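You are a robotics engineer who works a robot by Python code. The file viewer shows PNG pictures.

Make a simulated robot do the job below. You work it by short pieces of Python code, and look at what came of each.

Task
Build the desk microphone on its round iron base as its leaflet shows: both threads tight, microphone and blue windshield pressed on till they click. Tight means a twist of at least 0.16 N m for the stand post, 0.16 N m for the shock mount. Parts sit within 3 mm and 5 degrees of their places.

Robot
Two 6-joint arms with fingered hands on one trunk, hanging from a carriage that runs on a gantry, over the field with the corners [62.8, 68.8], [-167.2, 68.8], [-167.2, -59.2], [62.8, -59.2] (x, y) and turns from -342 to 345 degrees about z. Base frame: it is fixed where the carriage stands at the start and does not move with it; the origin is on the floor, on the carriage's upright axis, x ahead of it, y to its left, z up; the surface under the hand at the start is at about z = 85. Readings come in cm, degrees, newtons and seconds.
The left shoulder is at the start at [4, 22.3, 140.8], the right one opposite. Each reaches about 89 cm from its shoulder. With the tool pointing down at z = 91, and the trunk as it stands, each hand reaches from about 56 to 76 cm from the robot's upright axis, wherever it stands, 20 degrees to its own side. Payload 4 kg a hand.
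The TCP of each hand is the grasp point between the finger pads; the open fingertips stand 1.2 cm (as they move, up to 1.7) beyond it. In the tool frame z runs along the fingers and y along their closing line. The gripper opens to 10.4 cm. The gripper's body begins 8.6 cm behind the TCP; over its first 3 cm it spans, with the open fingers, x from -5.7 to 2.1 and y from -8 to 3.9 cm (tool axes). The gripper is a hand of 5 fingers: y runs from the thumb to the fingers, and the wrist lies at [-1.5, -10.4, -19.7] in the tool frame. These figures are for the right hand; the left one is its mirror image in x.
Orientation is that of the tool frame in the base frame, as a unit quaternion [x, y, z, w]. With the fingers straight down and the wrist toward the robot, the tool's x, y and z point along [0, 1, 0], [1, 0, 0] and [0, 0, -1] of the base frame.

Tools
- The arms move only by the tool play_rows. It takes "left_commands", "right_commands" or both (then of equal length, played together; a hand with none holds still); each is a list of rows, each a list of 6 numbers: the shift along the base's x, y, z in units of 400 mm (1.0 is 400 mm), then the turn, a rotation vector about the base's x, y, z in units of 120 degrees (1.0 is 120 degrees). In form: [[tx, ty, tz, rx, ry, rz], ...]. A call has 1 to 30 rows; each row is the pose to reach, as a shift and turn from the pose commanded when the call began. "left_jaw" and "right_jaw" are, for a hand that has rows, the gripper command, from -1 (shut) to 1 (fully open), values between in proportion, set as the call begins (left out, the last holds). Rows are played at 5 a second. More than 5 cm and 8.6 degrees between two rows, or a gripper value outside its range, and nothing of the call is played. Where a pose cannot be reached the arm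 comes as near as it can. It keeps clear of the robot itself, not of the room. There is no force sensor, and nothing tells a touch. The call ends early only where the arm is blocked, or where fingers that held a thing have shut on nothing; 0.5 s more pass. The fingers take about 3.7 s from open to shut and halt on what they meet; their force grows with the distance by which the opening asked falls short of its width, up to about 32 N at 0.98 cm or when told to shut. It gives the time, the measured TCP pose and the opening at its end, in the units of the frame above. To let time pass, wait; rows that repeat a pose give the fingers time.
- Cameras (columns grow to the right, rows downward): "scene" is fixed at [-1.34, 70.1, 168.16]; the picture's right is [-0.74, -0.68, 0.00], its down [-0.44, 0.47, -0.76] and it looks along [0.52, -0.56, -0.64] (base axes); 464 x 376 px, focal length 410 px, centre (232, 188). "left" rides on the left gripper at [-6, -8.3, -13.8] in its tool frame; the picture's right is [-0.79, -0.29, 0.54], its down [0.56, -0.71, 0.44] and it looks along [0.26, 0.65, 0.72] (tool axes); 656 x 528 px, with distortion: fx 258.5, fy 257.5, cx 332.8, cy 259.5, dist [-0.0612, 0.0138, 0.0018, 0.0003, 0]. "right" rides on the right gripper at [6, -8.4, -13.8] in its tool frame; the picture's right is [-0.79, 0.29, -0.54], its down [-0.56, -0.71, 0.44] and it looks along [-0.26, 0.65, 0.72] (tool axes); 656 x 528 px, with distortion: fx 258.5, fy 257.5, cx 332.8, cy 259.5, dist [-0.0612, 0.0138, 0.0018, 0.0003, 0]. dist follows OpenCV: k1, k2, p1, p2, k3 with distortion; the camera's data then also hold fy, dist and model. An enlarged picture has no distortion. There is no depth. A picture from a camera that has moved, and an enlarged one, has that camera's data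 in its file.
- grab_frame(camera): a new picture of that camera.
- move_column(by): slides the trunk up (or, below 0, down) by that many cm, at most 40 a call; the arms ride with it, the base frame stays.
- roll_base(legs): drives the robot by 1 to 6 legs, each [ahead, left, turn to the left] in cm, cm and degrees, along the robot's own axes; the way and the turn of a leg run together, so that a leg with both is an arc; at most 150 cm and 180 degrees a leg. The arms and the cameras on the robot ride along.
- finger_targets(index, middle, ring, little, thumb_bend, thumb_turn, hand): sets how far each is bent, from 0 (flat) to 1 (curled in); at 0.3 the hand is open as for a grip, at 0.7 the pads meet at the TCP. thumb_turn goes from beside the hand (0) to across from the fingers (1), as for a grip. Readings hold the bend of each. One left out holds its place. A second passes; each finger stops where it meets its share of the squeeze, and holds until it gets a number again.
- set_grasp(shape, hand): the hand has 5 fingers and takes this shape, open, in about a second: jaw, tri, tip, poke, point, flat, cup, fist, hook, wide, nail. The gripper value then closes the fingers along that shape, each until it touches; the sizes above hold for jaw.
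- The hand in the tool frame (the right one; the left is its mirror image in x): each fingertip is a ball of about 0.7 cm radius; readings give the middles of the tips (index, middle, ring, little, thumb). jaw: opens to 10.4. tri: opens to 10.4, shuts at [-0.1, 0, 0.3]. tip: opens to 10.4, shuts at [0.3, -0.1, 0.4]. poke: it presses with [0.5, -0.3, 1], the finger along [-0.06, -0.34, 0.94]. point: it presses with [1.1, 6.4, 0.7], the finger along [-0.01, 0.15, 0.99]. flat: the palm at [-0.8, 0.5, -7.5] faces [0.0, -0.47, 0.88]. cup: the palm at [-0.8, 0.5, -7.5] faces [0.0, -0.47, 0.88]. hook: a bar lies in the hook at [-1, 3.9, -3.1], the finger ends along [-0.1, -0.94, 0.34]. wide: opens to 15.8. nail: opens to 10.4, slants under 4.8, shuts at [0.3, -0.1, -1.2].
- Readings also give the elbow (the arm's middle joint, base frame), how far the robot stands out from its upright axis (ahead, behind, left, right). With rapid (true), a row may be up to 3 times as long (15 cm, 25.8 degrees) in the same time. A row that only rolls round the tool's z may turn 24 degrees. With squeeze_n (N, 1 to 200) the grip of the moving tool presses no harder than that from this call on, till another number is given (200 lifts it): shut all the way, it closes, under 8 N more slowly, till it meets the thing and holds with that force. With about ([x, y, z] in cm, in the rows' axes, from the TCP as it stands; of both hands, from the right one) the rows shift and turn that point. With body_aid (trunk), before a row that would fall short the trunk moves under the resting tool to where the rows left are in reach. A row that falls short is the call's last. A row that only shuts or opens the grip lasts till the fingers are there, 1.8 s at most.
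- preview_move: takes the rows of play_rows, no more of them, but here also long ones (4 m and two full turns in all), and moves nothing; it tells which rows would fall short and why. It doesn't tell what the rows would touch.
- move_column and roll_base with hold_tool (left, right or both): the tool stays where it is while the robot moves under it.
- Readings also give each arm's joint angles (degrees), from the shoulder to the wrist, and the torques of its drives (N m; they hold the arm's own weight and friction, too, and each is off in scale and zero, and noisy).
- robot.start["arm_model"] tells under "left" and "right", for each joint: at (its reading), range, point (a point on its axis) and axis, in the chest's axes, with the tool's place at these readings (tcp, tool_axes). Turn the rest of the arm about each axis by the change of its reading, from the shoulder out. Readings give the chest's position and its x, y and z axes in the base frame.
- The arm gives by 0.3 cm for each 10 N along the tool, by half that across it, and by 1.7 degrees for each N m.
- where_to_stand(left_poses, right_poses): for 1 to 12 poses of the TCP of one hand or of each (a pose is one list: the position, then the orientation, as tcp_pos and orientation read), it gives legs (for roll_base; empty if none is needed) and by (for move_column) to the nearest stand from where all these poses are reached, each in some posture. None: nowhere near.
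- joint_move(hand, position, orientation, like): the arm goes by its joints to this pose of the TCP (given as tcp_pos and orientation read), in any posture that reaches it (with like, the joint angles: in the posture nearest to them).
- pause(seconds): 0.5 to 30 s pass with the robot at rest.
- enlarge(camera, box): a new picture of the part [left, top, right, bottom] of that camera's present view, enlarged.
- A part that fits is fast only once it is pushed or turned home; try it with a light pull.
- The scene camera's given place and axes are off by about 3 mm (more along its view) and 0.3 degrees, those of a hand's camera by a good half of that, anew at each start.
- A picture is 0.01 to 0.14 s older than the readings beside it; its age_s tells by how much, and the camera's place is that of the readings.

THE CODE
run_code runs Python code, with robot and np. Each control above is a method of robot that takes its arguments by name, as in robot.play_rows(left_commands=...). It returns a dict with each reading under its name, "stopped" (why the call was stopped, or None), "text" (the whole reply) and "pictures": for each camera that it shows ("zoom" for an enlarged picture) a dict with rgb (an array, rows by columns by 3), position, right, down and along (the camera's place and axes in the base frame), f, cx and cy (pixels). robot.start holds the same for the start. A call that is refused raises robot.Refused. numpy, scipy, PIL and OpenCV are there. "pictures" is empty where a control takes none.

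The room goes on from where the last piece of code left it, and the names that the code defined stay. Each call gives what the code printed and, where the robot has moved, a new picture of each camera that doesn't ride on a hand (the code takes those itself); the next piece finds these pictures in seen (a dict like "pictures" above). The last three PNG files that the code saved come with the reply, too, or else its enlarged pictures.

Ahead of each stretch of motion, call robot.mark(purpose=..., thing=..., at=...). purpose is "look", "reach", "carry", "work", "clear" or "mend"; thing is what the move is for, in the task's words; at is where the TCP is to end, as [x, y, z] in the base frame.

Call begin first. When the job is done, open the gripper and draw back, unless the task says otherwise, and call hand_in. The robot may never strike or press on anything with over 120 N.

Request:
begin()

```text
The code runs in /workdir/runs/start0.
time: 0.0
left_tcp_pos: [53.05, 32.02, 109.24]
left_orientation: [0.707, 0.707, 0.0, -0.001]
left_gripper_width: 10.34
left_shape: jaw
left_bend: [0.3, 0.3, 0.3, 0.3, 0.3, 0.98]
left_fingertips: [[-1.05, 5.75, 0.33], [1.06, 5.86, 0.38], [3.14, 5.87, -0.01], [5.62, 5.52, -1.78], [0.03, -5.97, 0.18]]
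left_joint angles: [18.5, 11.9, 0.0, 114.7, 11.3, -95.7, 5.0]
left_joint torques: [13.48, 4.61, -0.7, 6.78, -0.53, 0.9, -0.03]
left_elbow: [17.45, 29.18, 110.04]
right_tcp_pos: [54.11, -56.28, 118.72]
right_orientation: [0.708, 0.706, 0.0, 0.0]
right_gripper_width: 10.37
right_shape: jaw
right_bend: [0.3, 0.3, 0.3, 0.3, 0.3, 0.98]
right_fingertips: [[1.12, 5.81, 0.28], [-1.0, 5.89, 0.32], [-3.11, 5.93, 0.0], [-5.51, 5.53, -1.83], [0.04, -5.87, 0.2]]
right_joint angles: [26.5, 55.9, 0.0, 93.8, 55.3, -81.6, 3.1]
right_joint torques: [12.08, 12.69, -0.36, 4.17, -0.72, 0.78, -0.09]
right_elbow: [15.33, -50.49, 124.78]
trunk travel left (down, up): [-58.1, 21.9]
robot x, y, heading: [0.46, 0.25, 0.1]
stands out: [61.7, 9.4, 38.3, 62.6]
chest position: [-0.06, -0.0, 140.9]
chest axes: [[1.0, 0.0, 0.0], [0.0, 1.0, 0.0], [0.0, 0.0, 1.0]]
at 0 s; pictures: scene
```

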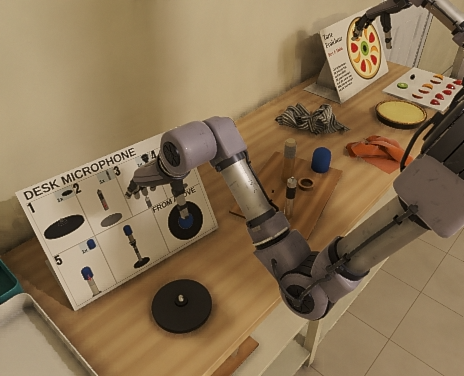

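```python
from PIL import Image
import json
def save(p,name,scale=1):
    im=Image.fromarray(p['rgb'])
    if scale!=1: im=im.resize((int(im.width*scale),int(im.height*scale)),Image.LANCZOS)
    im.save(name)
print(robot.start.keys())
print(json.dumps(robot.start['arm_model']))
a=robot.enlarge(camera='scene',box=[10,130,230,320])
save(a['pictures']['zoom'],'a.png')
print({k:v for k,v in a['pictures']['zoom'].items() if k!='rgb'}, a['pictures']['zoom']['rgb'].shape)
L0=robot.grab_frame(camera='left'); R0=robot.grab_frame(camera='right')
save(L0['pictures']['left'],'l.png'); save(R0['pictures']['right'],'r.png')
print({k:v for k,v in L0['pictures']['left'].items() if k!='rgb'})
```

```text
dict_keys(['stopped', 'text', 'time', 'left_tcp_pos', 'left_orientation', 'left_gripper_width', 'left_shape', 'left_bend', 'left_fingertips', 'left_joint angles', 'left_joint torques', 'left_elbow', 'right_tcp_pos', 'right_orientation', 'right_gripper_width', 'right_shape', 'right_bend', 'right_fingertips', 'right_joint angles', 'right_joint torques', 'right_elbow', 'trunk travel left (down, up)', 'robot x, y, heading', 'stands out', 'chest position', 'chest axes', 'pictures', 'arm_model'])
{"left": {"at": [18.46, 11.86, 0.0, 114.7, 11.29, -95.66, 4.98], "range": [[-66.0, 170.0], [-23.0, 147.0], [0.0, 0.0], [2.0, 144.0], [-164.0, 164.0], [-115.0, 115.0], [-172.0, 172.0]], "point": [[4.0, 15.24, 0.0], [4.0, 22.3, 0.0], [7.2, 24.42, -9.58], [17.53, 29.37, -30.99], [26.82, 29.09, -26.46], [42.63, 33.52, -11.95], [45.94, 33.52, -16.34]], "axis": [[0.0, -1.0, 0.0], [0.9486, 0.0, 0.3166], [0.0, 0.0, 0.0], [0.0651, -0.9786, -0.195], [-0.7324, 0.0859, -0.6755], [-0.0688, -0.9963, -0.0521], [-0.6019, -0.0001, 0.7986]], "slides": [false, false, false, false, false, false, false], "tcp": [53.08, 32.02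, -31.67], "tool_axes": [[-0.0005, 1.0, -0.0002], [1.0, 0.0005, 0.0001], [0.0001, -0.0002, -1.0]]}, "right": {"at": [26.5, 55.85, 0.0, 93.75, 55.33, -81.62, 3.14], "range": [[-66.0, 170.0], [-23.0, 147.0], [0.0, 0.0], [2.0, 144.0], [-164.0, 164.0], [-115.0, 115.0], [-172.0, 172.0]], "point": [[4.0, -15.23, 0.0], [4.0, -22.3, 0.0], [6.59, -30.84, -5.18], [15.33, -50.78, -15.93], [24.93, -52.74, -12.64], [43.61, -57.85, -2.39], [46.92, -57.86, -6.78]], "axis": [[0.0, -1.0, 0.0], [-0.8949, 0.0, -0.4463], [0.0, 0.0, 0.0], [-0.3693, -0.5613, 0.7406], [0.8766, 0.0541, 0.4782], [0.0436, -0.9985, 0.0331], [0.6019, -0.0002, -0.7986]], "slides": [false, false, false, false, false, false, false], "tcp": [54.06, -56.36, -22.11], "tool_axes": [[0.0002, 1.0, -0.0001], [1.0, -0.0002, 0.0001], [0.0001, -0.0001, -1.0]]}}
{'position': array([ -1.34,  70.1 , 168.16]), 'right': array([-0.737 , -0.6759,  0.    ]), 'down': array([-0.4355,  0.4748, -0.7648]), 'along': array([ 0.5169, -0.5636, -0.6443]), 'f': 810.6, 'cx': 453.6, 'cy': 114.8, 'age_s': 0.084} (376, 464, 3)
{'position': array([ 44.8 ,  25.9 , 122.95]), 'right': array([-0.2883, -0.7878, -0.5442]), 'down': array([-0.7062,  0.5588, -0.4348]), 'along': array([ 0.6466,  0.259 , -0.7175]), 'f': 258.5, 'cx': 332.8, 'cy': 259.5, 'fy': 257.5, 'dist': array([-0.0612,  0.0138,  0.0018,  0.0003,  0.    ]), 'model': 'radial', 'age_s': 0.022}
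at 0 s; pictures: a.png, l.png, r.png
```

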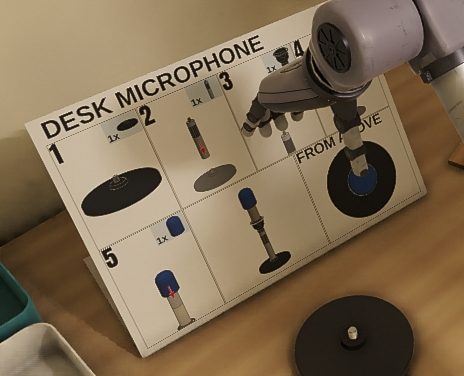

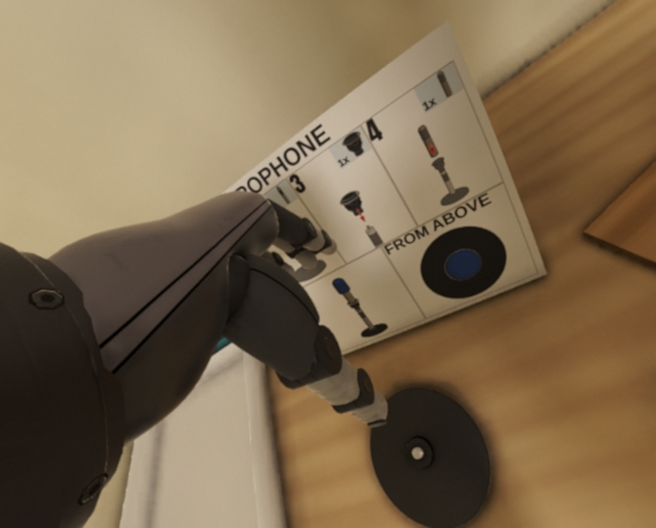

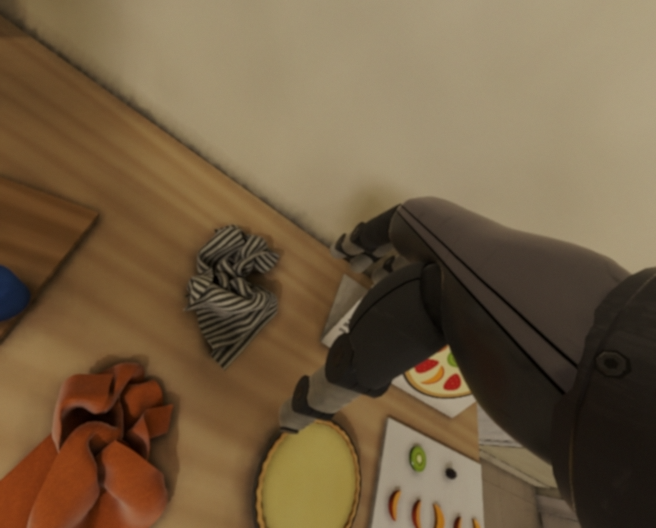

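```python
def zoom(cam,box,name,scale=2):
    a=robot.enlarge(camera=cam,box=box)['pictures']['zoom']
    save(a,name,scale); return a
zp=zoom('scene',[255,125,355,215],'a.png')
zb=zoom('scene',[143,270,223,335],'b.png')
zl=zoom('left',[310,50,530,240],'c.png',1.5)
for z in (zp,zb,zl): print({k:v for k,v in z.items() if k!='rgb'},z['rgb'].shape)
```

```text
{'position': array([ -1.34,  70.1 , 168.16]), 'right': array([-0.737 , -0.6759,  0.    ]), 'down': array([-0.4355,  0.4748, -0.7648]), 'along': array([ 0.5169, -0.5636, -0.6443]), 'f': 1711.3, 'cx': -73.0, 'cy': 263.2, 'age_s': 0.084} (376, 464, 3)
{'position': array([ -1.34,  70.1 , 168.16]), 'right': array([-0.737 , -0.6759,  0.    ]), 'down': array([-0.4355,  0.4748, -0.7648]), 'along': array([ 0.5169, -0.5636, -0.6443]), 'f': 2369.4, 'cx': 515.4, 'cy': -474.3, 'age_s': 0.084} (376, 464, 3)
{'position': array([ 44.8 ,  25.9 , 122.95]), 'right': array([-0.2883, -0.7878, -0.5442]), 'down': array([-0.7062,  0.5588, -0.4348]), 'along': array([ 0.6466,  0.259 , -0.7175]), 'f': 664.3, 'cx': 88.7, 'cy': 577.8, 'age_s': 0.022} (527, 656, 3)
at 0 s; pictures: a.png, b.png, c.png
```

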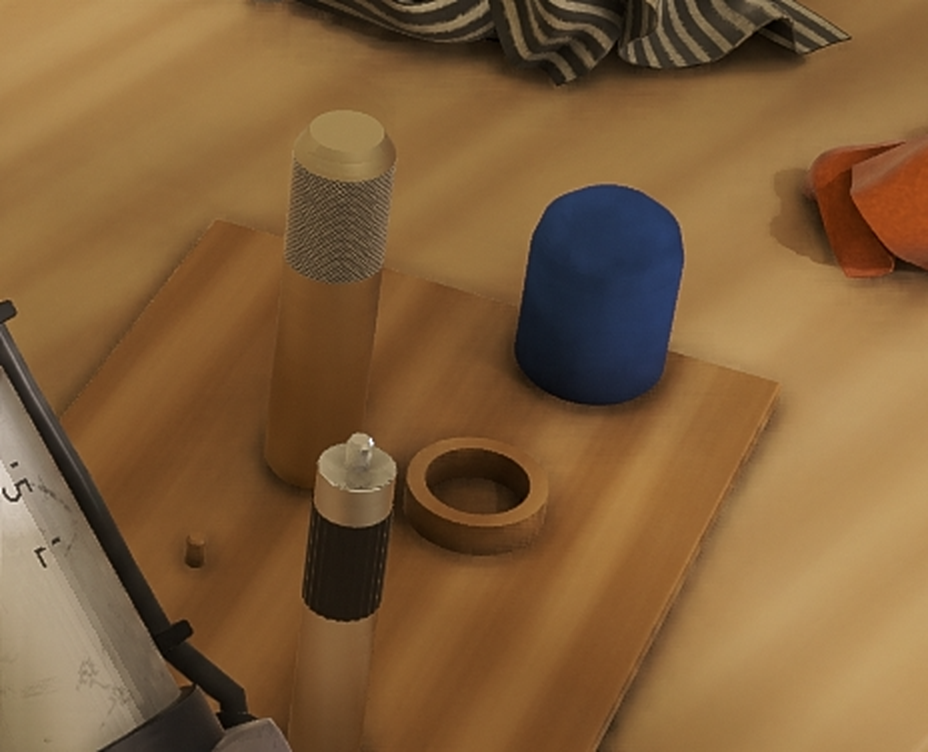

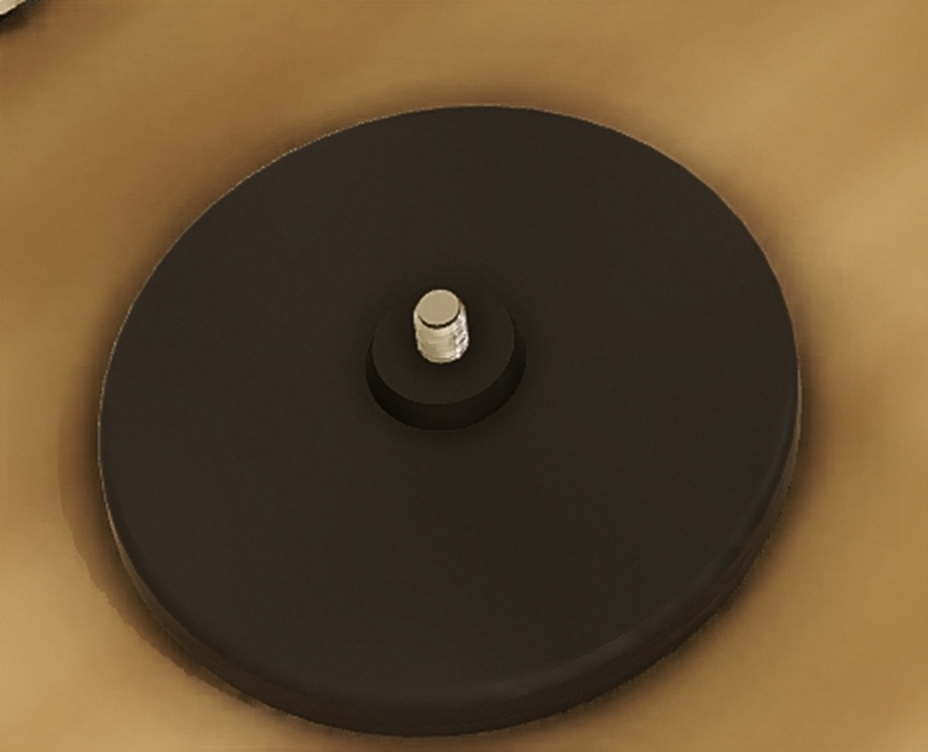

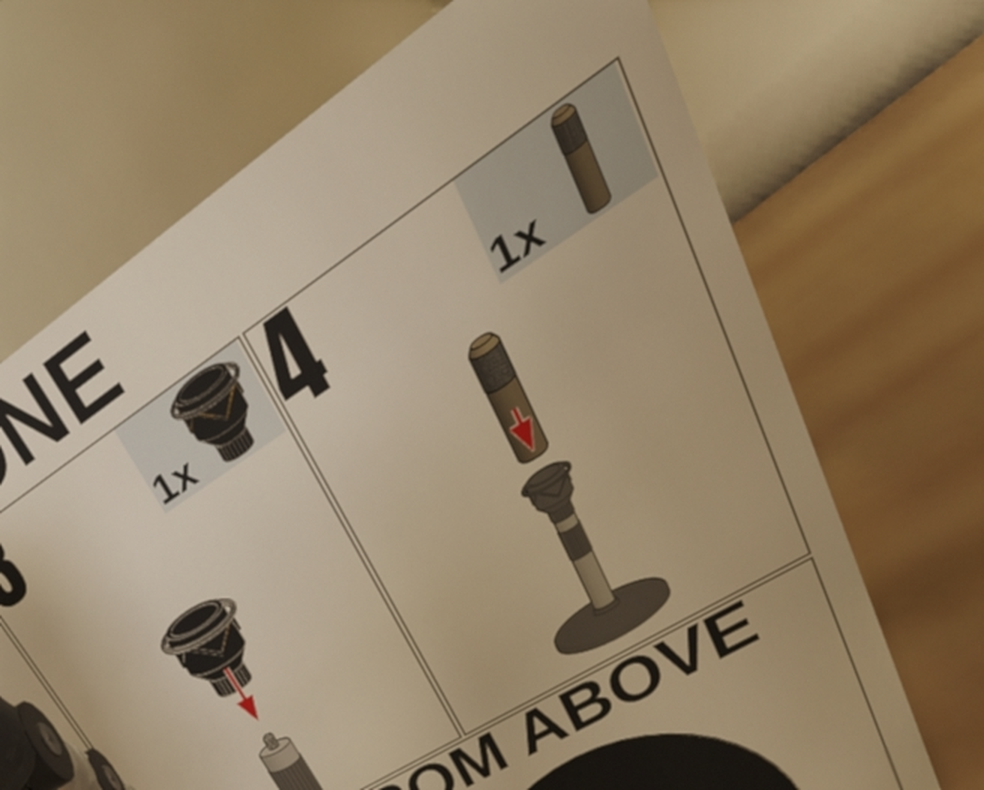

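```python
z1=zoom('left',[325,115,405,255],'a.png',1.5)
z2=zoom('scene',[215,130,350,260],'b.png')
z3=zoom('scene',[65,205,175,305],'c.png')
```

```text
at 0 s; pictures: a.png, b.png, c.png
```

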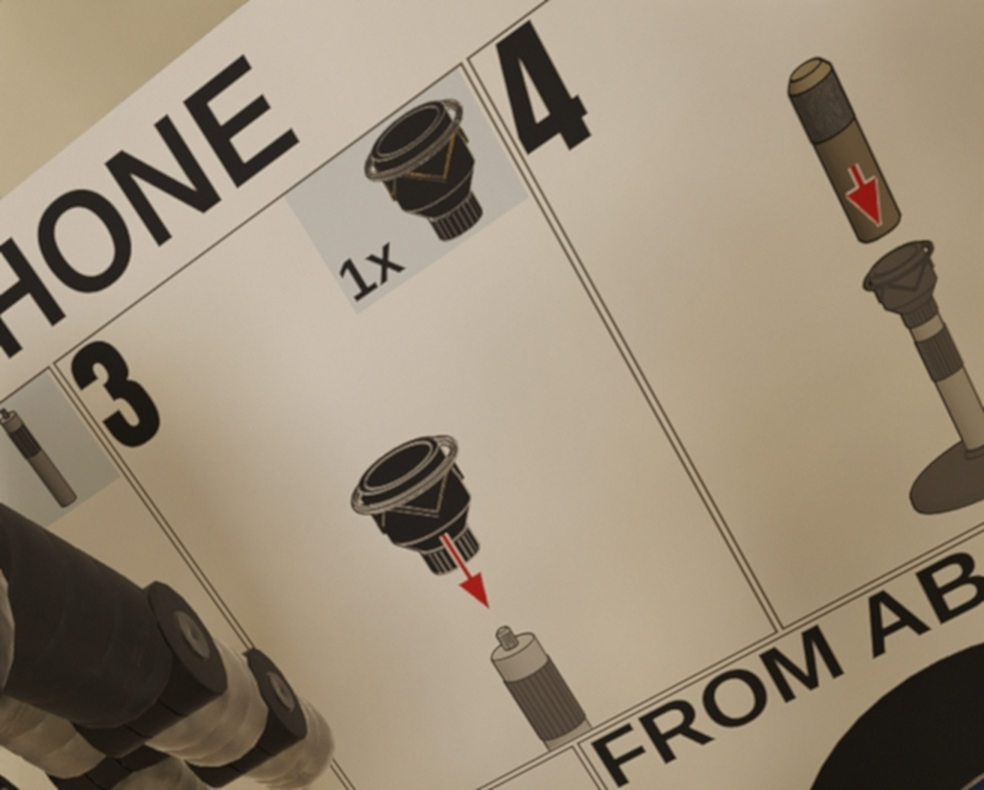

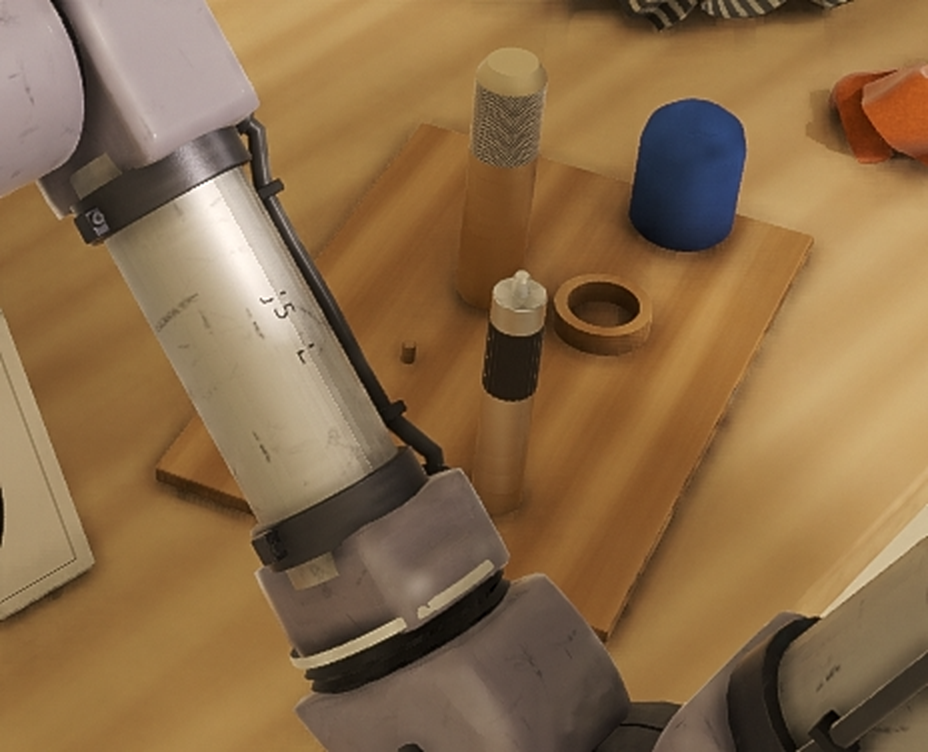

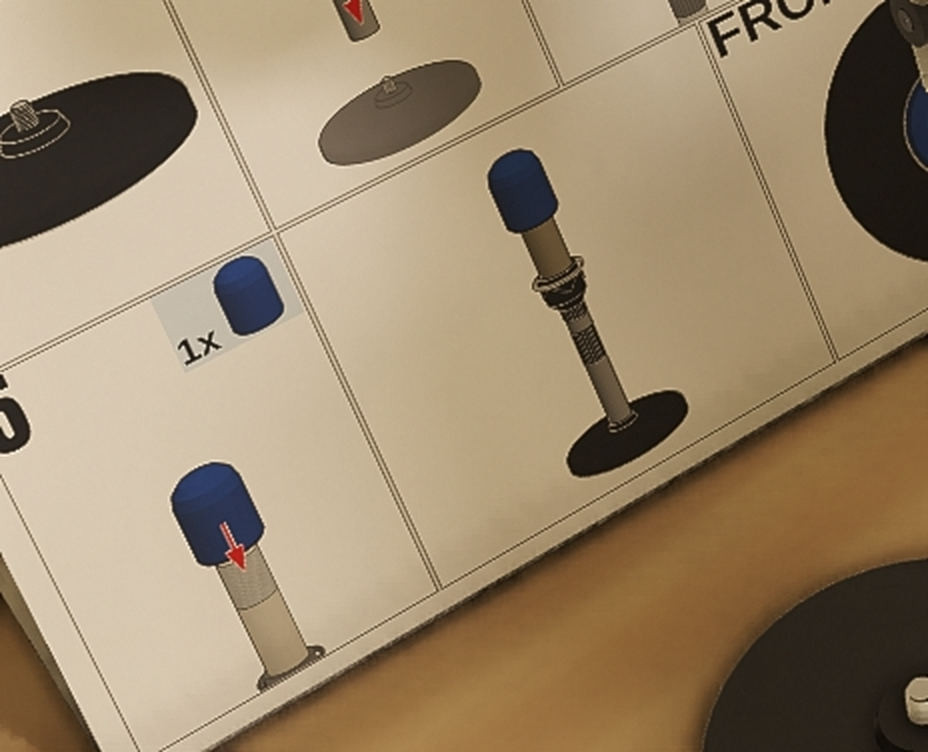

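```python
import cv2
from scipy.spatial.transform import Rotation as Rot
np.set_printoptions(precision=2,suppress=True)
def ray(p,u,v,s=1):
    # s: scale of saved picture
    u=(u+0.5)/s-0.5; v=(v+0.5)/s-0.5
    if 'dist' in p and p.get('dist') is not None:
        K=np.array([[p['f'],0,p['cx']],[0,p['fy'],p['cy']],[0,0,1]])
        x,y=cv2.undistortPoints(np.array([[[u,v]]],float),K,np.array(p['dist']))[0,0]
    else:
        x=(u-p['cx'])/p['f']; y=(v-p['cy'])/p.get('fy',p['f'])
    d=p['right']*x+p['down']*y+p['along']
    return np.array(p['position'],float),d/np.linalg.norm(d)
def onz(p,u,v,z,s=1):
    o,d=ray(p,u,v,s); return o+d*(z-o[2])/d[2]
def proj(p,X,s=1):
    X=np.atleast_2d(np.array(X,float))-p['position']
    z=X@p['along']; x=X@p['right']/z; y=X@p['down']/z
    if p.get('dist') is not None:
        k1,k2,p1,p2,k3=p['dist']; r2=x*x+y*y; f=1+k1*r2+k2*r2**2+k3*r2**3
        x,y=x*f+2*p1*x*y+p2*(r2+2*x*x), y*f+p1*(r2+2*y*y)+2*p2*x*y
    uv=np.stack([p['f']*x+p['cx'],p.get('fy',p['f'])*y+p['cy']],-1)
    return (uv+0.5)*s-0.5
def tri(*rays):
    A=np.zeros((3,3));b=np.zeros(3)
    for o,d in rays:
        M=np.eye(3)-np.outer(d,d);A+=M;b+=M@o
    X=np.linalg.solve(A,b)
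    return X,[np.linalg.norm(np.cross(X-o,d)) for o,d in rays]
zlb=zoom('left',[360,380,510,528],'a.png',1.5)
zrb=zoom('right',[0,160,130,350],'b.png',1.5)
zlc=zoom('left',[540,140,656,290],'c.png',1.5)
print('stud top',tri(ray(zb,438,305,2),ray(L0['pictures']['left'],417,454)))
for n,(u,v) in dict(mic=(492,290),wind=(684,215),post=(497,500),peg=(408,360),ring=(602,325),c1=(420,124),c2=(814,235),c3=(606,635),c4=(156,470)).items():
    print(n,onz(z2,u,v,86,2))
```

```text
stud top (array([44.64, 37.37, 89.58]), [np.float64(0.14138704300620636), np.float64(0.1413870430061957)])
mic [ 54.26 -16.58  86.  ]
wind [ 50.25 -29.52  86.  ]
post [44.12 -3.36 86.  ]
peg [54.   -8.79 86.  ]
ring [ 48.07 -18.17  86.  ]
c1 [ 66.98 -26.46  86.  ]
c2 [ 43.78 -32.91  86.  ]
c3 [34.93  0.51 86.  ]
c4 [58.1   6.51 86.  ]
at 0 s; pictures: a.png, b.png, c.png
```

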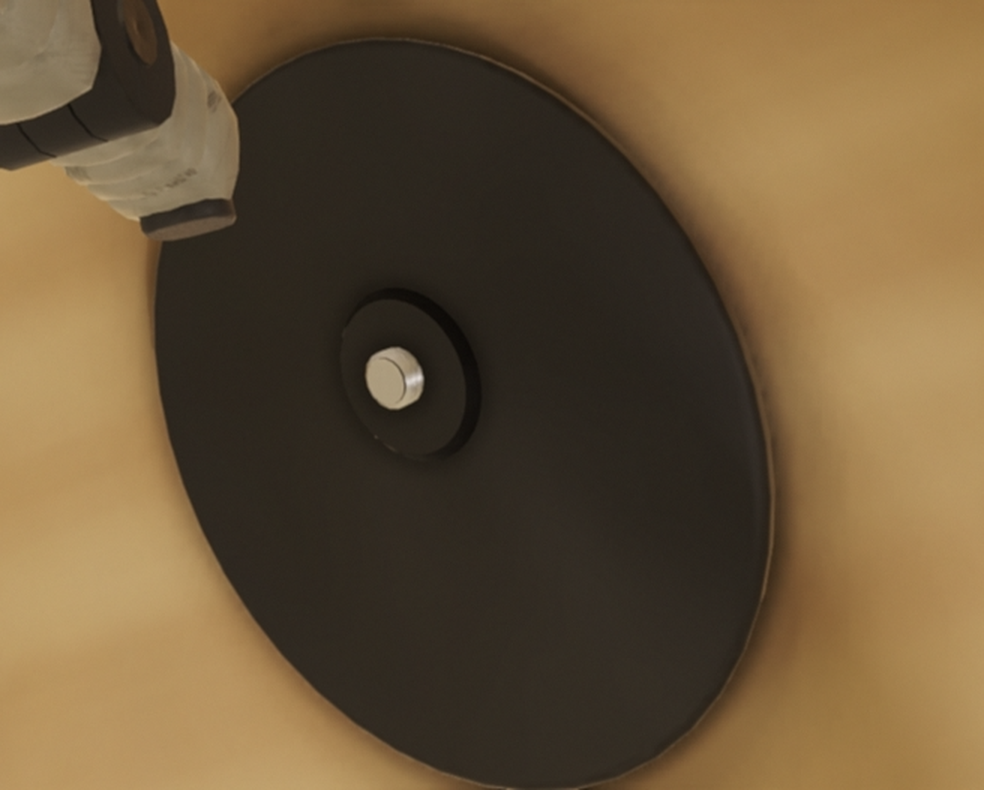

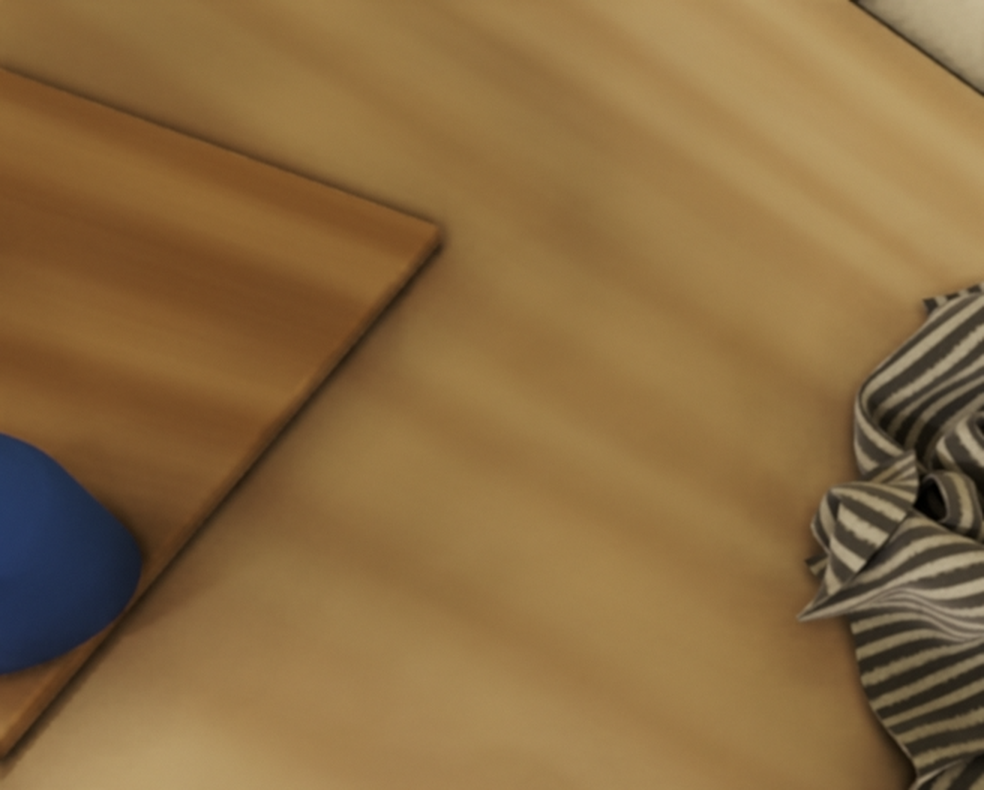

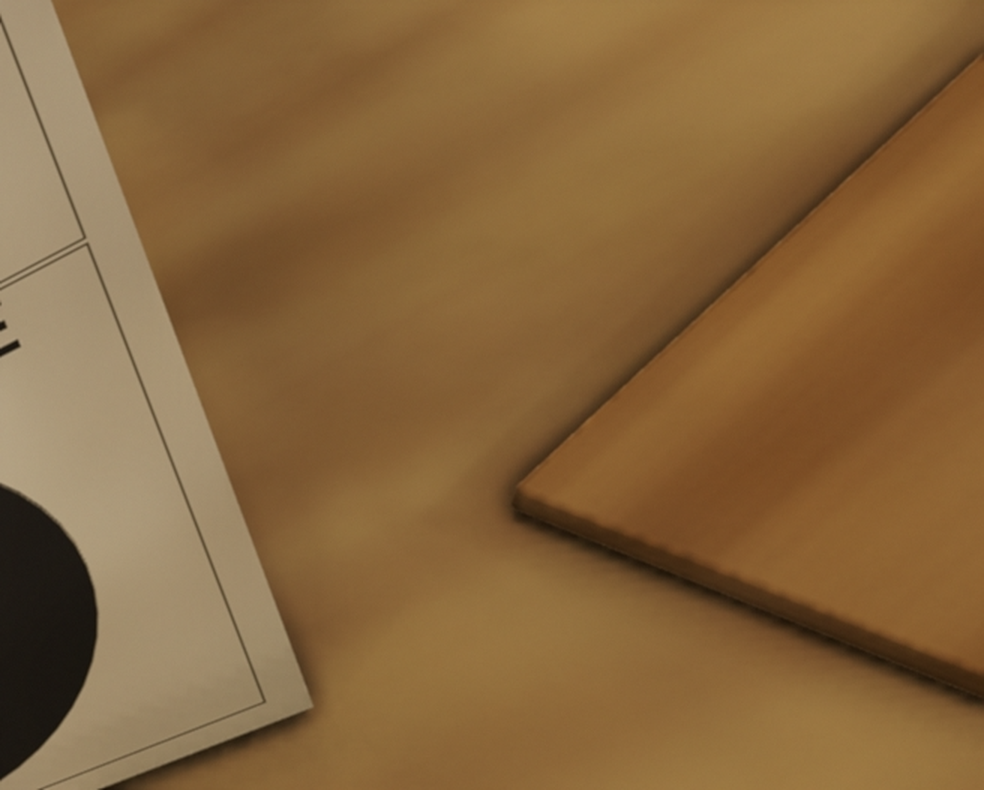

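```python
from scipy.optimize import least_squares
AM=robot.start['arm_model']
def fk(hand,q,full=False):
    m=AM[hand]; R=np.eye(3); t=np.zeros(3); pts=[]
    for i in range(7):
        p=np.array(m['point'][i]); pts.append(R@p+t)
        if i==2: continue
        a=np.array(m['axis'][i]); a=a/np.linalg.norm(a)
        Ri=cv2.Rodrigues(a*np.radians(q[i]-m['at'][i]))[0]
        t=t+R@(p-Ri@p); R=R@Ri
    P=R@np.array(m['tcp'])+t; T=R@np.array(m['tool_axes']).T
    return (P,T,pts) if full else (P,T)
IDX=[0,1,3,4,5,6]
def ik(hand,P,T,q0):
    rg=np.array(AM[hand]['range'])[IDX]
    def f(x):
        q=np.zeros(7);q[IDX]=x
        p,t=fk(hand,q)
        return np.r_[p-P,20*Rot.from_matrix(t@T.T).as_rotvec()]
    r=least_squares(f,np.clip(np.array(q0)[IDX],rg[:,0]+2.1,rg[:,1]-2.1),bounds=(rg[:,0]+2,rg[:,1]-2),max_nfev=40)
    q=np.zeros(7);q[IDX]=r.x
    return q,np.linalg.norm(r.fun)
T0=np.array([[0,1,0],[1,0,0],[0,0,-1.]]).T
def Rz(a): return Rot.from_euler('z',a,degrees=True).as_matrix()
def yawrange(hand,P):
    q0,e=ik(hand,P,T0,[20,20,0,90,10,-60,0])
    if e>0.1: return None
    out=[]
    for sg in (-1,1):
        q=q0;a=0
        while abs(a)<220:
            q2,e=ik(hand,P,Rz(a+sg*10)@T0,q)
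            if e>0.1 or np.abs(q2-q).max()>45: break
            q=q2;a+=sg*10
        out.append(a)
    return out
import time
t=time.time()
for z in (-62,-52,-42):
  for x in (30,38,45):
    print(z,x,[(y,yawrange('right',np.array([x,y,z]))) for y in (-35,-22,-10,0,10)])
print(time.time()-t)
print('leaflet BR',tri(ray(z2,93,566,2),ray(zlc,313,708,1.5)))
S0=robot.start['pictures']['scene']
print('leaflet BL',onz(S0,75,310,85.2))
print('board c4',tri(ray(z2,156,470,2),ray(zlc,517,488,1.5)),'c1',tri(ray(z2,420,124,2),ray(zrb,438,228,1.5)))
print('table edge',onz(S0,240,376,85),onz(S0,395,200,85),onz(S0,300,335,85))
```

```text
-62 30 [(-35, [-160, 140]), (-22, [-60, 130]), (-10, None), (0, None), (10, None)]
-62 38 [(-35, [-170, 160]), (-22, [-160, 170]), (-10, None), (0, None), (10, None)]
-62 45 [(-35, [-150, 110]), (-22, [-150, 150]), (-10, None), (0, None), (10, None)]
-52 30 [(-35, [-120, 120]), (-22, [-10, 110]), (-10, None), (0, None), (10, None)]
-52 38 [(-35, [-120, 110]), (-22, [-20, 110]), (-10, None), (0, None), (10, None)]
-52 45 [(-35, [-130, 110]), (-22, [-130, 110]), (-10, None), (0, None), (10, None)]
-42 30 [(-35, [-100, 10]), (-22, None), (-10, None), (0, None), (10, None)]
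-42 38 [(-35, [-100, 110]), (-22, [0, 90]), (-10, None), (0, None), (10, None)]
-42 45 [(-35, [-100, 100]), (-22, [-20, 90]), (-10, None), (0, None), (10, None)]
4.402635812759399
leaflet BR (array([55.37, 14.19, 86.75]), [np.float64(0.2169848675077964), np.float64(0.2169848675077971)])
leaflet BL [62.36 54.58 85.2 ]
board c4 (array([57.31,  7.81, 87.29]), [np.float64(0.3256746276243915), np.float64(0.3256746276243747)]) c1 (array([ 66.3 , -25.94,  86.35]), [np.float64(0.3120189338345034), np.float64(0.31201893383450247)])
table edge [23.94 40.12 85.  ] [ 24.96 -32.01  85.  ] [20.22 24.35 85.  ]
at 0 s; pictures: none, as the robot has not moved
```

```python
AX={h:[np.array(a)/max(np.linalg.norm(a),1e-9) for a in AM[h]['axis']] for h in AM}
PT={h:np.array(AM[h]['point']) for h in AM}
def fkj(hand,q):
    m=AM[hand]; R=np.eye(3); t=np.zeros(3); pts=[];axs=[]
    for i in range(7):
        p=PT[hand][i]; pts.append(R@p+t); axs.append(R@AX[hand][i])
        if i==2: continue
        Ri=cv2.Rodrigues(AX[hand][i]*np.radians(q[i]-m['at'][i]))[0]
        t=t+R@(p-Ri@p); R=R@Ri
    P=R@np.array(m['tcp'])+t; T=R@np.array(m['tool_axes']).T
    pts=np.array(pts);axs=np.array(axs)
    J=np.vstack([np.cross(axs[IDX],P-pts[IDX]).T,axs[IDX].T])
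    return P,T,pts,J
def ik2(hand,P,T,q0,n=40,mg=3):
    rg=np.array(AM[hand]['range'])[IDX]; q=np.array(q0,float)
    W=np.array([1,1,1,20,20,20.])
    for k in range(n):
        p,t,pts,J=fkj(hand,q)
        e=np.r_[P-p,cv2.Rodrigues(T@t.T)[0].ravel()]*W
        en=np.linalg.norm(e)
        if en<0.02: break
        Jw=J*W[:,None]
        d=np.degrees(np.linalg.solve(Jw.T@Jw+0.5*np.eye(6),Jw.T@e))
        d*=min(1,25/np.abs(d).max())
        q[IDX]=np.clip(q[IDX]+d,rg[:,0]+mg,rg[:,1]-mg)
    return q,en
def rel(st,P,T):
    R=Rz(-st[2]); return R@(np.array(P)-[st[0],st[1],st[3]]),R@T
def yr(hand,P,y0=80):
    for seed in ([30,20,0,80,10,-50,60],[30,10,0,60,60,-60,0]):
        q0,e=ik2(hand,P,Rz(y0)@T0,seed)
        if e<0.1: break
    if e>0.1: return None
    out=[]
    for sg in (-1,1):
        q=q0;a=y0
        while abs(a)<260:
            q2,e=ik2(hand,P,Rz(a+sg*10)@T0,q,15)
            if e>0.1 or np.abs(q2-q).max()>40: break
            q=q2;a+=sg*10
        out.append(a)
    return out
t=time.time()
for z in (-56,-50,-44):
  for x in (38,44,50,56):
    print(z,x,[(y,yr('right',np.array([x,y,z]))) for y in (-26,-22,-18,-14,-10,-5)])
def Tt(yaw,tilt,roll=0): # tool leaning forward by tilt, heading yaw
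    return Rz(yaw)@Rot.from_euler('y',-tilt,degrees=True).as_matrix()@T0@Rz(roll)
print('left')
for z in (-69,-63):
  for x in (38,44,50,56):
    o=[]
    for y in (-26,-22,-18,-14,-10):
        ok=[]
        for yaw in range(-120,1,15):
            P=np.array([x,y,z])-Rz(yaw)@[5.5,0,0]
            for seed in ([30,0,0,40,60,-40,0],[30,0,0,40,-60,40,60],[30,0,0,40,-60,-40,60],[30,0,0,40,60,40,-60]):
                q,e=ik2('left',P,Tt(yaw,32),seed,25)
                if e<0.1: ok.append(yaw);break
        o.append((y,(min(ok),max(ok)) if ok else None))
    print(z,x,o)
print(time.time()-t)
```

```text
-56 38 [(-26, [-130, 110]), (-22, [-40, 110]), (-18, [0, 110]), (-14, [20, 110]), (-10, [50, 120]), (-5, None)]
-56 44 [(-26, [-140, 120]), (-22, [-140, 120]), (-18, [-10, 130]), (-14, [10, 130]), (-10, [30, 150]), (-5, [70, 150])]
-56 50 [(-26, [-150, 130]), (-22, [-150, 140]), (-18, [-40, 140]), (-14, [0, 140]), (-10, [20, 140]), (-5, [50, 130])]
-56 56 [(-26, [-110, 90]), (-22, [-100, 90]), (-18, [-100, 100]), (-14, [-30, 100]), (-10, [10, 100]), (-5, [30, 90])]
-50 38 [(-26, [-70, 100]), (-22, [-10, 100]), (-18, [10, 100]), (-14, [30, 100]), (-10, [60, 100]), (-5, None)]
-50 44 [(-26, [-120, 100]), (-22, [-30, 100]), (-18, [0, 100]), (-14, [20, 100]), (-10, [50, 100]), (-5, [80, 110])]
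-50 50 [(-26, [-130, 110]), (-22, [-130, 110]), (-18, [-10, 110]), (-14, [10, 120]), (-10, [30, 130]), (-5, [60, 160])]
-50 56 [(-26, [-130, 110]), (-22, [-130, 120]), (-18, [-50, 120]), (-14, [0, 120]), (-10, [20, 120]), (-5, [50, 110])]
-44 38 [(-26, [-30, 100]), (-22, [0, 90]), (-18, [20, 80]), (-14, [40, 80]), (-10, [70, 80]), (-5, None)]
-44 44 [(-26, [-110, 90]), (-22, [-10, 90]), (-18, [10, 90]), (-14, [30, 80]), (-10, [60, 80]), (-5, None)]
-44 50 [(-26, [-110, 90]), (-22, [-30, 90]), (-18, [0, 90]), (-14, [20, 90]), (-10, [40, 100]), (-5, [80, 100])]
-44 56 [(-26, [-120, 110]), (-22, [-120, 110]), (-18, [-20, 110]), (-14, [10, 120]), (-10, [30, 140]), (-5, [60, 130])]
left
-69 38 [(-26, None), (-22, None), (-18, (-75, -60)), (-14, (-75, -30)), (-10, (-75, -30))]
-69 44 [(-26, None), (-22, None), (-18, (-45, -45)), (-14, (-60, -30)), (-10, (-60, -30))]
-69 50 [(-26, None), (-22, None), (-18, None), (-14, None), (-10, (-45, -30))]
-69 56 [(-26, None), (-22, None), (-18, None), (-14, None), (-10, None)]
-63 38 [(-26, None), (-22, (-75, -75)), (-18, (-90, -60)), (-14, (-90, -60)), (-10, (-90, -45))]
-63 44 [(-26, None), (-22, None), (-18, (-75, -60)), (-14, (-75, -60)), (-10, (-90, -45))]
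-63 50 [(-26, None), (-22, None), (-18, (-60, -60)), (-14, (-60, -45)), (-10, (-75, -45))]
-63 56 [(-26, None), (-22, None), (-18, (-45, -45)), (-14, (-45, -45)), (-10, (-60, -45))]
6.34755802154541
at 0 s; pictures: none, as the robot has not moved
```

```python
CL=np.array([0,5.8,0.35])
def margin(hand,q):
    rg=np.array(AM[hand]['range'])[IDX]; return np.minimum(q[IDX]-rg[:,0],rg[:,1]-q[IDX]).min()
t=time.time()
for cz in (148,151,154):
  for x,y in ((46,-22),(48,-21),(48,-22),(50,-20),(50,-22),(52,-20),(46,-24)):
    best=[]
    for yaw in range(-90,-19,10):
      for tilt in (20,28):
        T=Tt(yaw,tilt)
        P=np.array([x,y,87.4-cz])-Rz(yaw-25)@[5.5,0,0]-T@CL
        for seed in ([30,0,0,40,60,-40,0],[30,0,0,40,-60,40,60],[30,0,0,40,-60,-40,60],[30,0,0,40,60,40,-60]):
            q,e=ik2('left',P,T,seed,25)
            if e<0.1: best.append((round(margin('left',q)),yaw,tilt,q.round().tolist()));break
    best.sort(reverse=True)
    print(cz,(x,y),yr('right',np.array([x,y,99.5-cz]),40),yr('right',np.array([x,y,105-cz]),40),len(best),best[:1])
print(time.time()-t)
```

```text
148 (46, -22) [-30, 100] [-20, 90] 6 [(8, -70, 20, [14.0, -15.0, 0.0, 38.0, -121.0, 45.0, 69.0])]
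148 (48, -21) [-30, 100] [-10, 90] 7 [(10, -70, 20, [18.0, -13.0, 0.0, 32.0, -118.0, 45.0, 67.0])]
148 (48, -22) [-40, 100] [-20, 90] 5 [(9, -70, 20, [19.0, -14.0, 0.0, 31.0, -117.0, 44.0, 67.0])]
148 (50, -20) [-30, 110] [-10, 90] 6 [(8, -60, 20, [12.0, -15.0, 0.0, 40.0, -117.0, 38.0, 73.0])]
148 (50, -22) [-120, 110] [-30, 90] 5 [(9, -70, 20, [25.0, -14.0, 0.0, 20.0, -112.0, 41.0, 61.0])]
148 (52, -20) [-40, 110] [-20, 90] 5 [(9, -60, 20, [17.0, -14.0, 0.0, 34.0, -114.0, 37.0, 70.0])]
148 (46, -24) [-120, 100] [-40, 90] 5 [(7, -70, 28, [19.0, -16.0, 0.0, 21.0, -99.0, 44.0, 47.0])]
151 (46, -22) [-50, 110] [-20, 90] 4 [(8, -70, 20, [20.0, -15.0, 0.0, 21.0, -109.0, 40.0, 55.0])]
151 (48, -21) [-40, 110] [-20, 90] 5 [(7, -60, 20, [13.0, -16.0, 0.0, 31.0, -108.0, 34.0, 60.0])]
151 (48, -22) [-130, 110] [-30, 100] 3 [(6, -60, 20, [14.0, -17.0, 0.0, 29.0, -107.0, 32.0, 58.0])]
151 (50, -20) [-40, 120] [-20, 100] 5 [(8, -60, 20, [18.0, -15.0, 0.0, 25.0, -103.0, 34.0, 57.0])]
151 (50, -22) [-140, 120] [-40, 100] 3 [(6, -60, 20, [20.0, -17.0, 0.0, 20.0, -100.0, 31.0, 52.0])]
151 (52, -20) [-150, 150] [-30, 100] 4 [(9, -60, 28, [30.0, -14.0, 0.0, 21.0, 80.0, -38.0, -119.0])]
151 (46, -24) [-130, 110] [-50, 90] 4 [(7, -70, 20, [23.0, -16.0, 0.0, 15.0, -105.0, 37.0, 51.0])]
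154 (46, -22) [-140, 120] [-30, 100] 3 [(7, -60, 28, [21.0, -16.0, 0.0, 26.0, 81.0, -37.0, -124.0])]
154 (48, -21) [-150, 140] [-30, 100] 3 [(5, -50, 28, [13.0, -18.0, 0.0, 39.0, 80.0, -30.0, -118.0])]
154 (48, -22) [-160, 140] [-40, 100] 1 [(5, -50, 28, [14.0, -18.0, 0.0, 36.0, 83.0, -29.0, -122.0])]
154 (50, -20) [-150, 150] [-30, 110] 5 [(7, -50, 28, [19.0, -16.0, 0.0, 31.0, 87.0, -30.0, -124.0])]
154 (50, -22) [-150, 150] [-120, 110] 1 [(4, -40, 28, [14.0, -19.0, 0.0, 33.0, 103.0, -22.0, -138.0])]
154 (52, -20) [-130, 130] [-40, 120] 1 [(6, -40, 28, [17.0, -17.0, 0.0, 29.0, 104.0, -23.0, -137.0])]
154 (46, -24) [-140, 120] [-120, 100] 1 [(3, -60, 20, [22.0, -20.0, 0.0, 7.0, -80.0, 28.0, 29.0])]
5.131516695022583
at 0 s; pictures: none, as the robot has not moved
```

```python
pl=L0['pictures']['left']; pr=R0['pictures']['right']
print('wall',onz(pr,30,30,85),onz(pr,200,160,85),onz(pr,320,240,85),onz(pl,490,92,85),onz(pl,610,3,85))
za=a['pictures']['zoom']
print('leaflet 4 corner',tri(ray(za,291,43),ray(zl,243,334,1.5)))
print('FROM F',tri(ray(za,297,152),ray(z1,592,742,1.5)))
print('BR',onz(zlc,313,708,85.2,1.5),onz(z2,93,566,85.2,2))
for z in (85.5,86,86.5): print('c4',onz(zlc,517,488,z,1.5),onz(z2,156,470,z,2),'c1',onz(zrb,438,228,z,1.5),onz(z2,420,124,z,2))
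def onaxis(p,u,v,xy,s=1):
    o,d=ray(p,u,v,s); t=((np.array(xy[:2])-o[:2])@d[:2])/(d[:2]@d[:2]); return o+t*d
zq=zoom('scene',[262,168,322,228],'a.png',2.5)
zm=zoom('scene',[275,130,340,190],'b.png',2.5)
zt=zoom('scene',[0,230,180,376],'c.png',2)
```

```text
wall [92.27 11.64 85.  ] [ 89.97 -28.41  85.  ] [ 91.42 -61.98  85.  ] [91.57 -4.97 85.  ] [ 91.3  -28.21  85.  ]
leaflet 4 corner (array([ 69.77,  22.61, 109.54]), [np.float64(0.2848603388090118), np.float64(0.28486033880902867)])
FROM F (array([63.77, 28.14, 98.8 ]), [np.float64(0.10960602041450679), np.float64(0.1096060204145293)])
BR [55.98 13.86 85.2 ] [56.31 12.96 85.2 ]
c4 [58.12  7.2  85.5 ] [58.46  6.12 85.5 ] c1 [ 66.34 -25.64  85.5 ] [ 67.4  -27.05  85.5 ]
c4 [57.94  7.45 86.  ] [58.1   6.51 86.  ] c1 [ 66.12 -25.9   86.  ] [ 66.98 -26.46  86.  ]
c4 [57.76  7.7  86.5 ] [57.73  6.9  86.5 ] c1 [ 65.9  -26.16  86.5 ] [ 66.56 -25.87  86.5 ]
at 0 s; pictures: a.png, b.png, c.png
```

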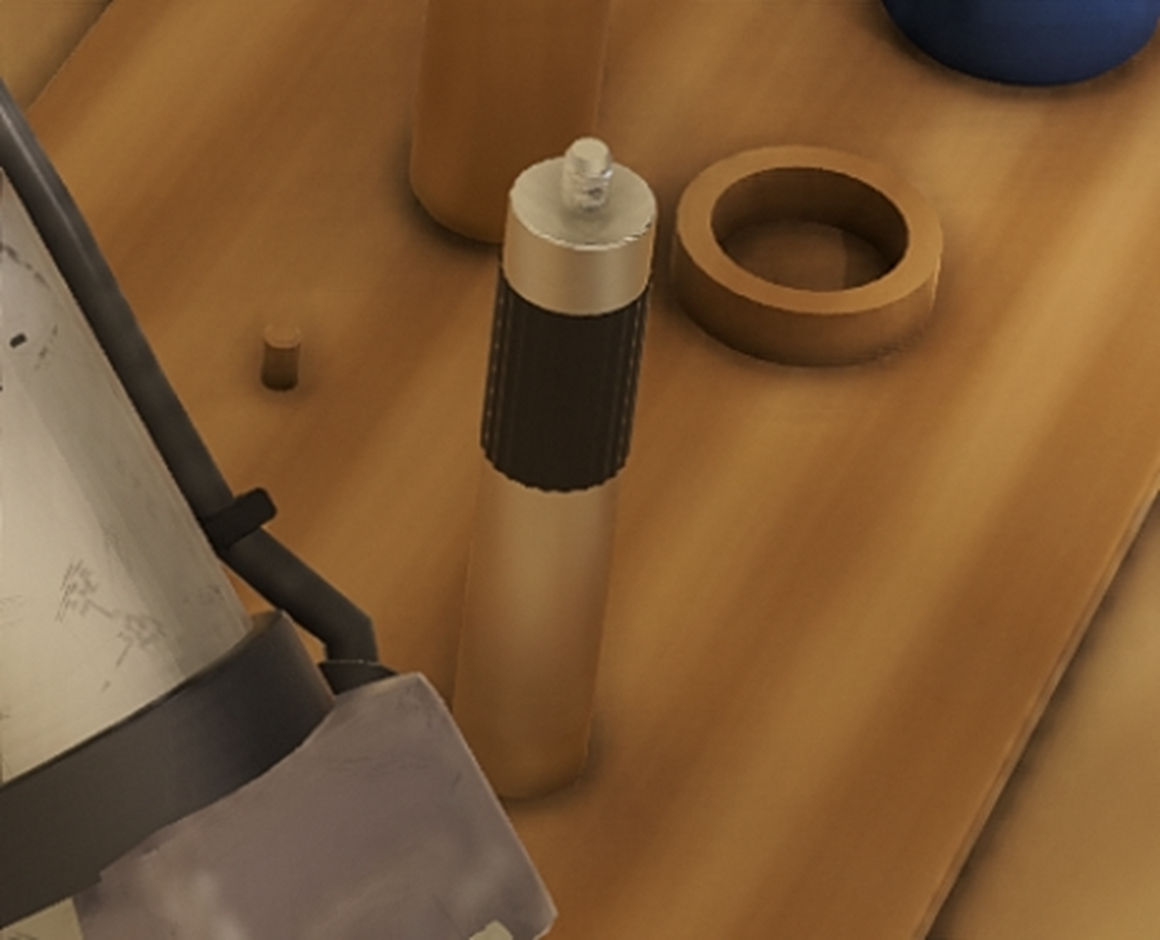

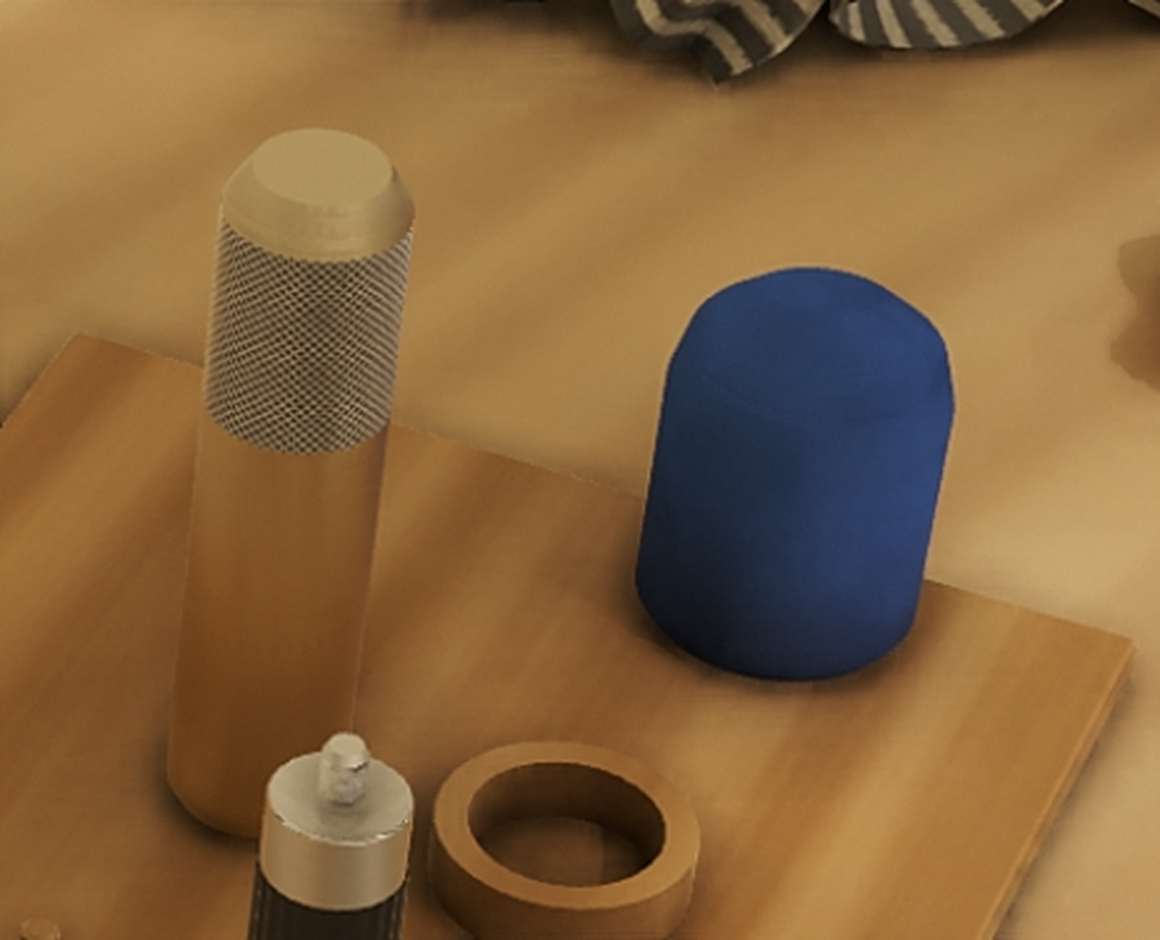

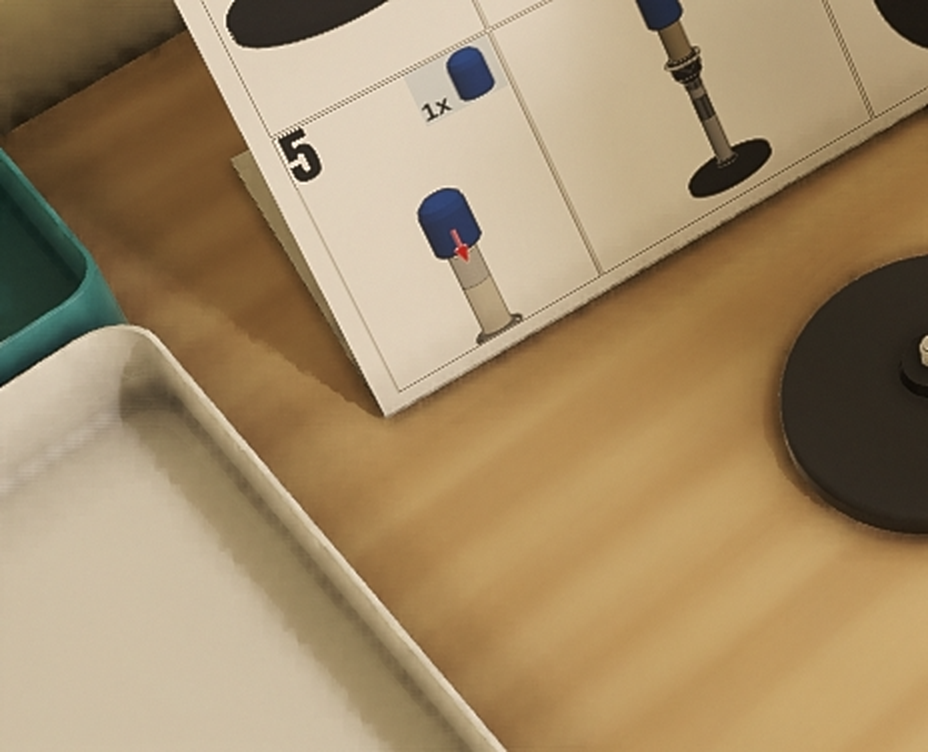

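```python
pb=onz(zq,520,753,86,2.5); print('post bottom',pb,'top',onaxis(zq,582,200,pb,2.5),'stud',onaxis(zq,589,153,pb,2.5),'grip',onaxis(zq,575,270,pb,2.5),onaxis(zq,556,443,pb,2.5))
X=onaxis(zq,582,200,pb,2.5); print('dia',147/2.5/zq['f']*((X-zq['position'])@zq['along']))
mb=onz(zm,259,778,86,2.5); X=onaxis(zm,322,166,mb,2.5); print('mic',mb,X,'dia',192/2.5/zm['f']*((X-zq['position'])@zq['along']+1))
wb=onz(zm,778,598,86,2.5); X=onaxis(zm,813,318,wb,2.5); print('wind',wb,X,'dia',283/2.5/zm['f']*((X-zq['position'])@zq['along']+2))
BASE=np.array([44.7,37.5])
def stand(H,r=(50,-22),cz=153.5):
    p=BASE-(Rz(H)@[r[0],r[1],0])[:2]; return np.array([p[0],p[1],H,cz])
for H in (25,32,40,48):
    st=stand(H); o=[]
    for n,P in dict(post=[44,-3,98],mount=[50,0,90],mic=[54.3,-16,98],wind=[50,-29,90]).items():
        p,_=rel(st,P,T0); o.append((n,p.round().tolist(),yr('right',p,-50)))
    print(st,o)
```

```text
post bottom [44.2  -3.46 86.  ] top [44.28 -3.41 99.08] stud [ 44.26  -3.42 100.11] grip [44.26 -3.43 97.53] [44.23 -3.44 93.57]
dia 2.5088287985320186
mic [ 54.46 -16.68  86.  ] [ 54.54 -16.63 100.84] dia 3.6544190455548318
wind [ 50.02 -28.95  86.  ] [ 50.26 -28.83  93.12] dia 5.855443313919388
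[ -9.91  36.31  25.   153.5 ] [('post', [32.0, -58.0, -56.0], [-190, 110]), ('mount', [39.0, -58.0, -64.0], [-130, 30]), ('mic', [36.0, -75.0, -56.0], [-110, -10]), ('wind', [27.0, -85.0, -64.0], None)]
[ -9.36  29.66  32.   153.5 ] [('post', [28.0, -56.0, -56.0], [-150, 140]), ('mount', [35.0, -57.0, -64.0], [-150, 50]), ('mic', [30.0, -72.0, -56.0], [-150, 10]), ('wind', [19.0, -81.0, -64.0], None)]
[ -7.74  22.21  40.   153.5 ] [('post', [23.0, -53.0, -56.0], [-140, 230]), ('mount', [30.0, -54.0, -64.0], [-190, 90]), ('mic', [23.0, -69.0, -56.0], [-190, -30]), ('wind', [11.0, -76.0, -64.0], [-60, -40])]
[ -5.11  15.06  48.   153.5 ] [('post', [19.0, -49.0, -55.0], [-140, -10]), ('mount', [26.0, -51.0, -63.0], [-180, 150]), ('mic', [17.0, -65.0, -55.0], [-180, -50]), ('wind', [4.0, -70.0, -63.0], None)]
at 0 s; pictures: none, as the robot has not moved
```

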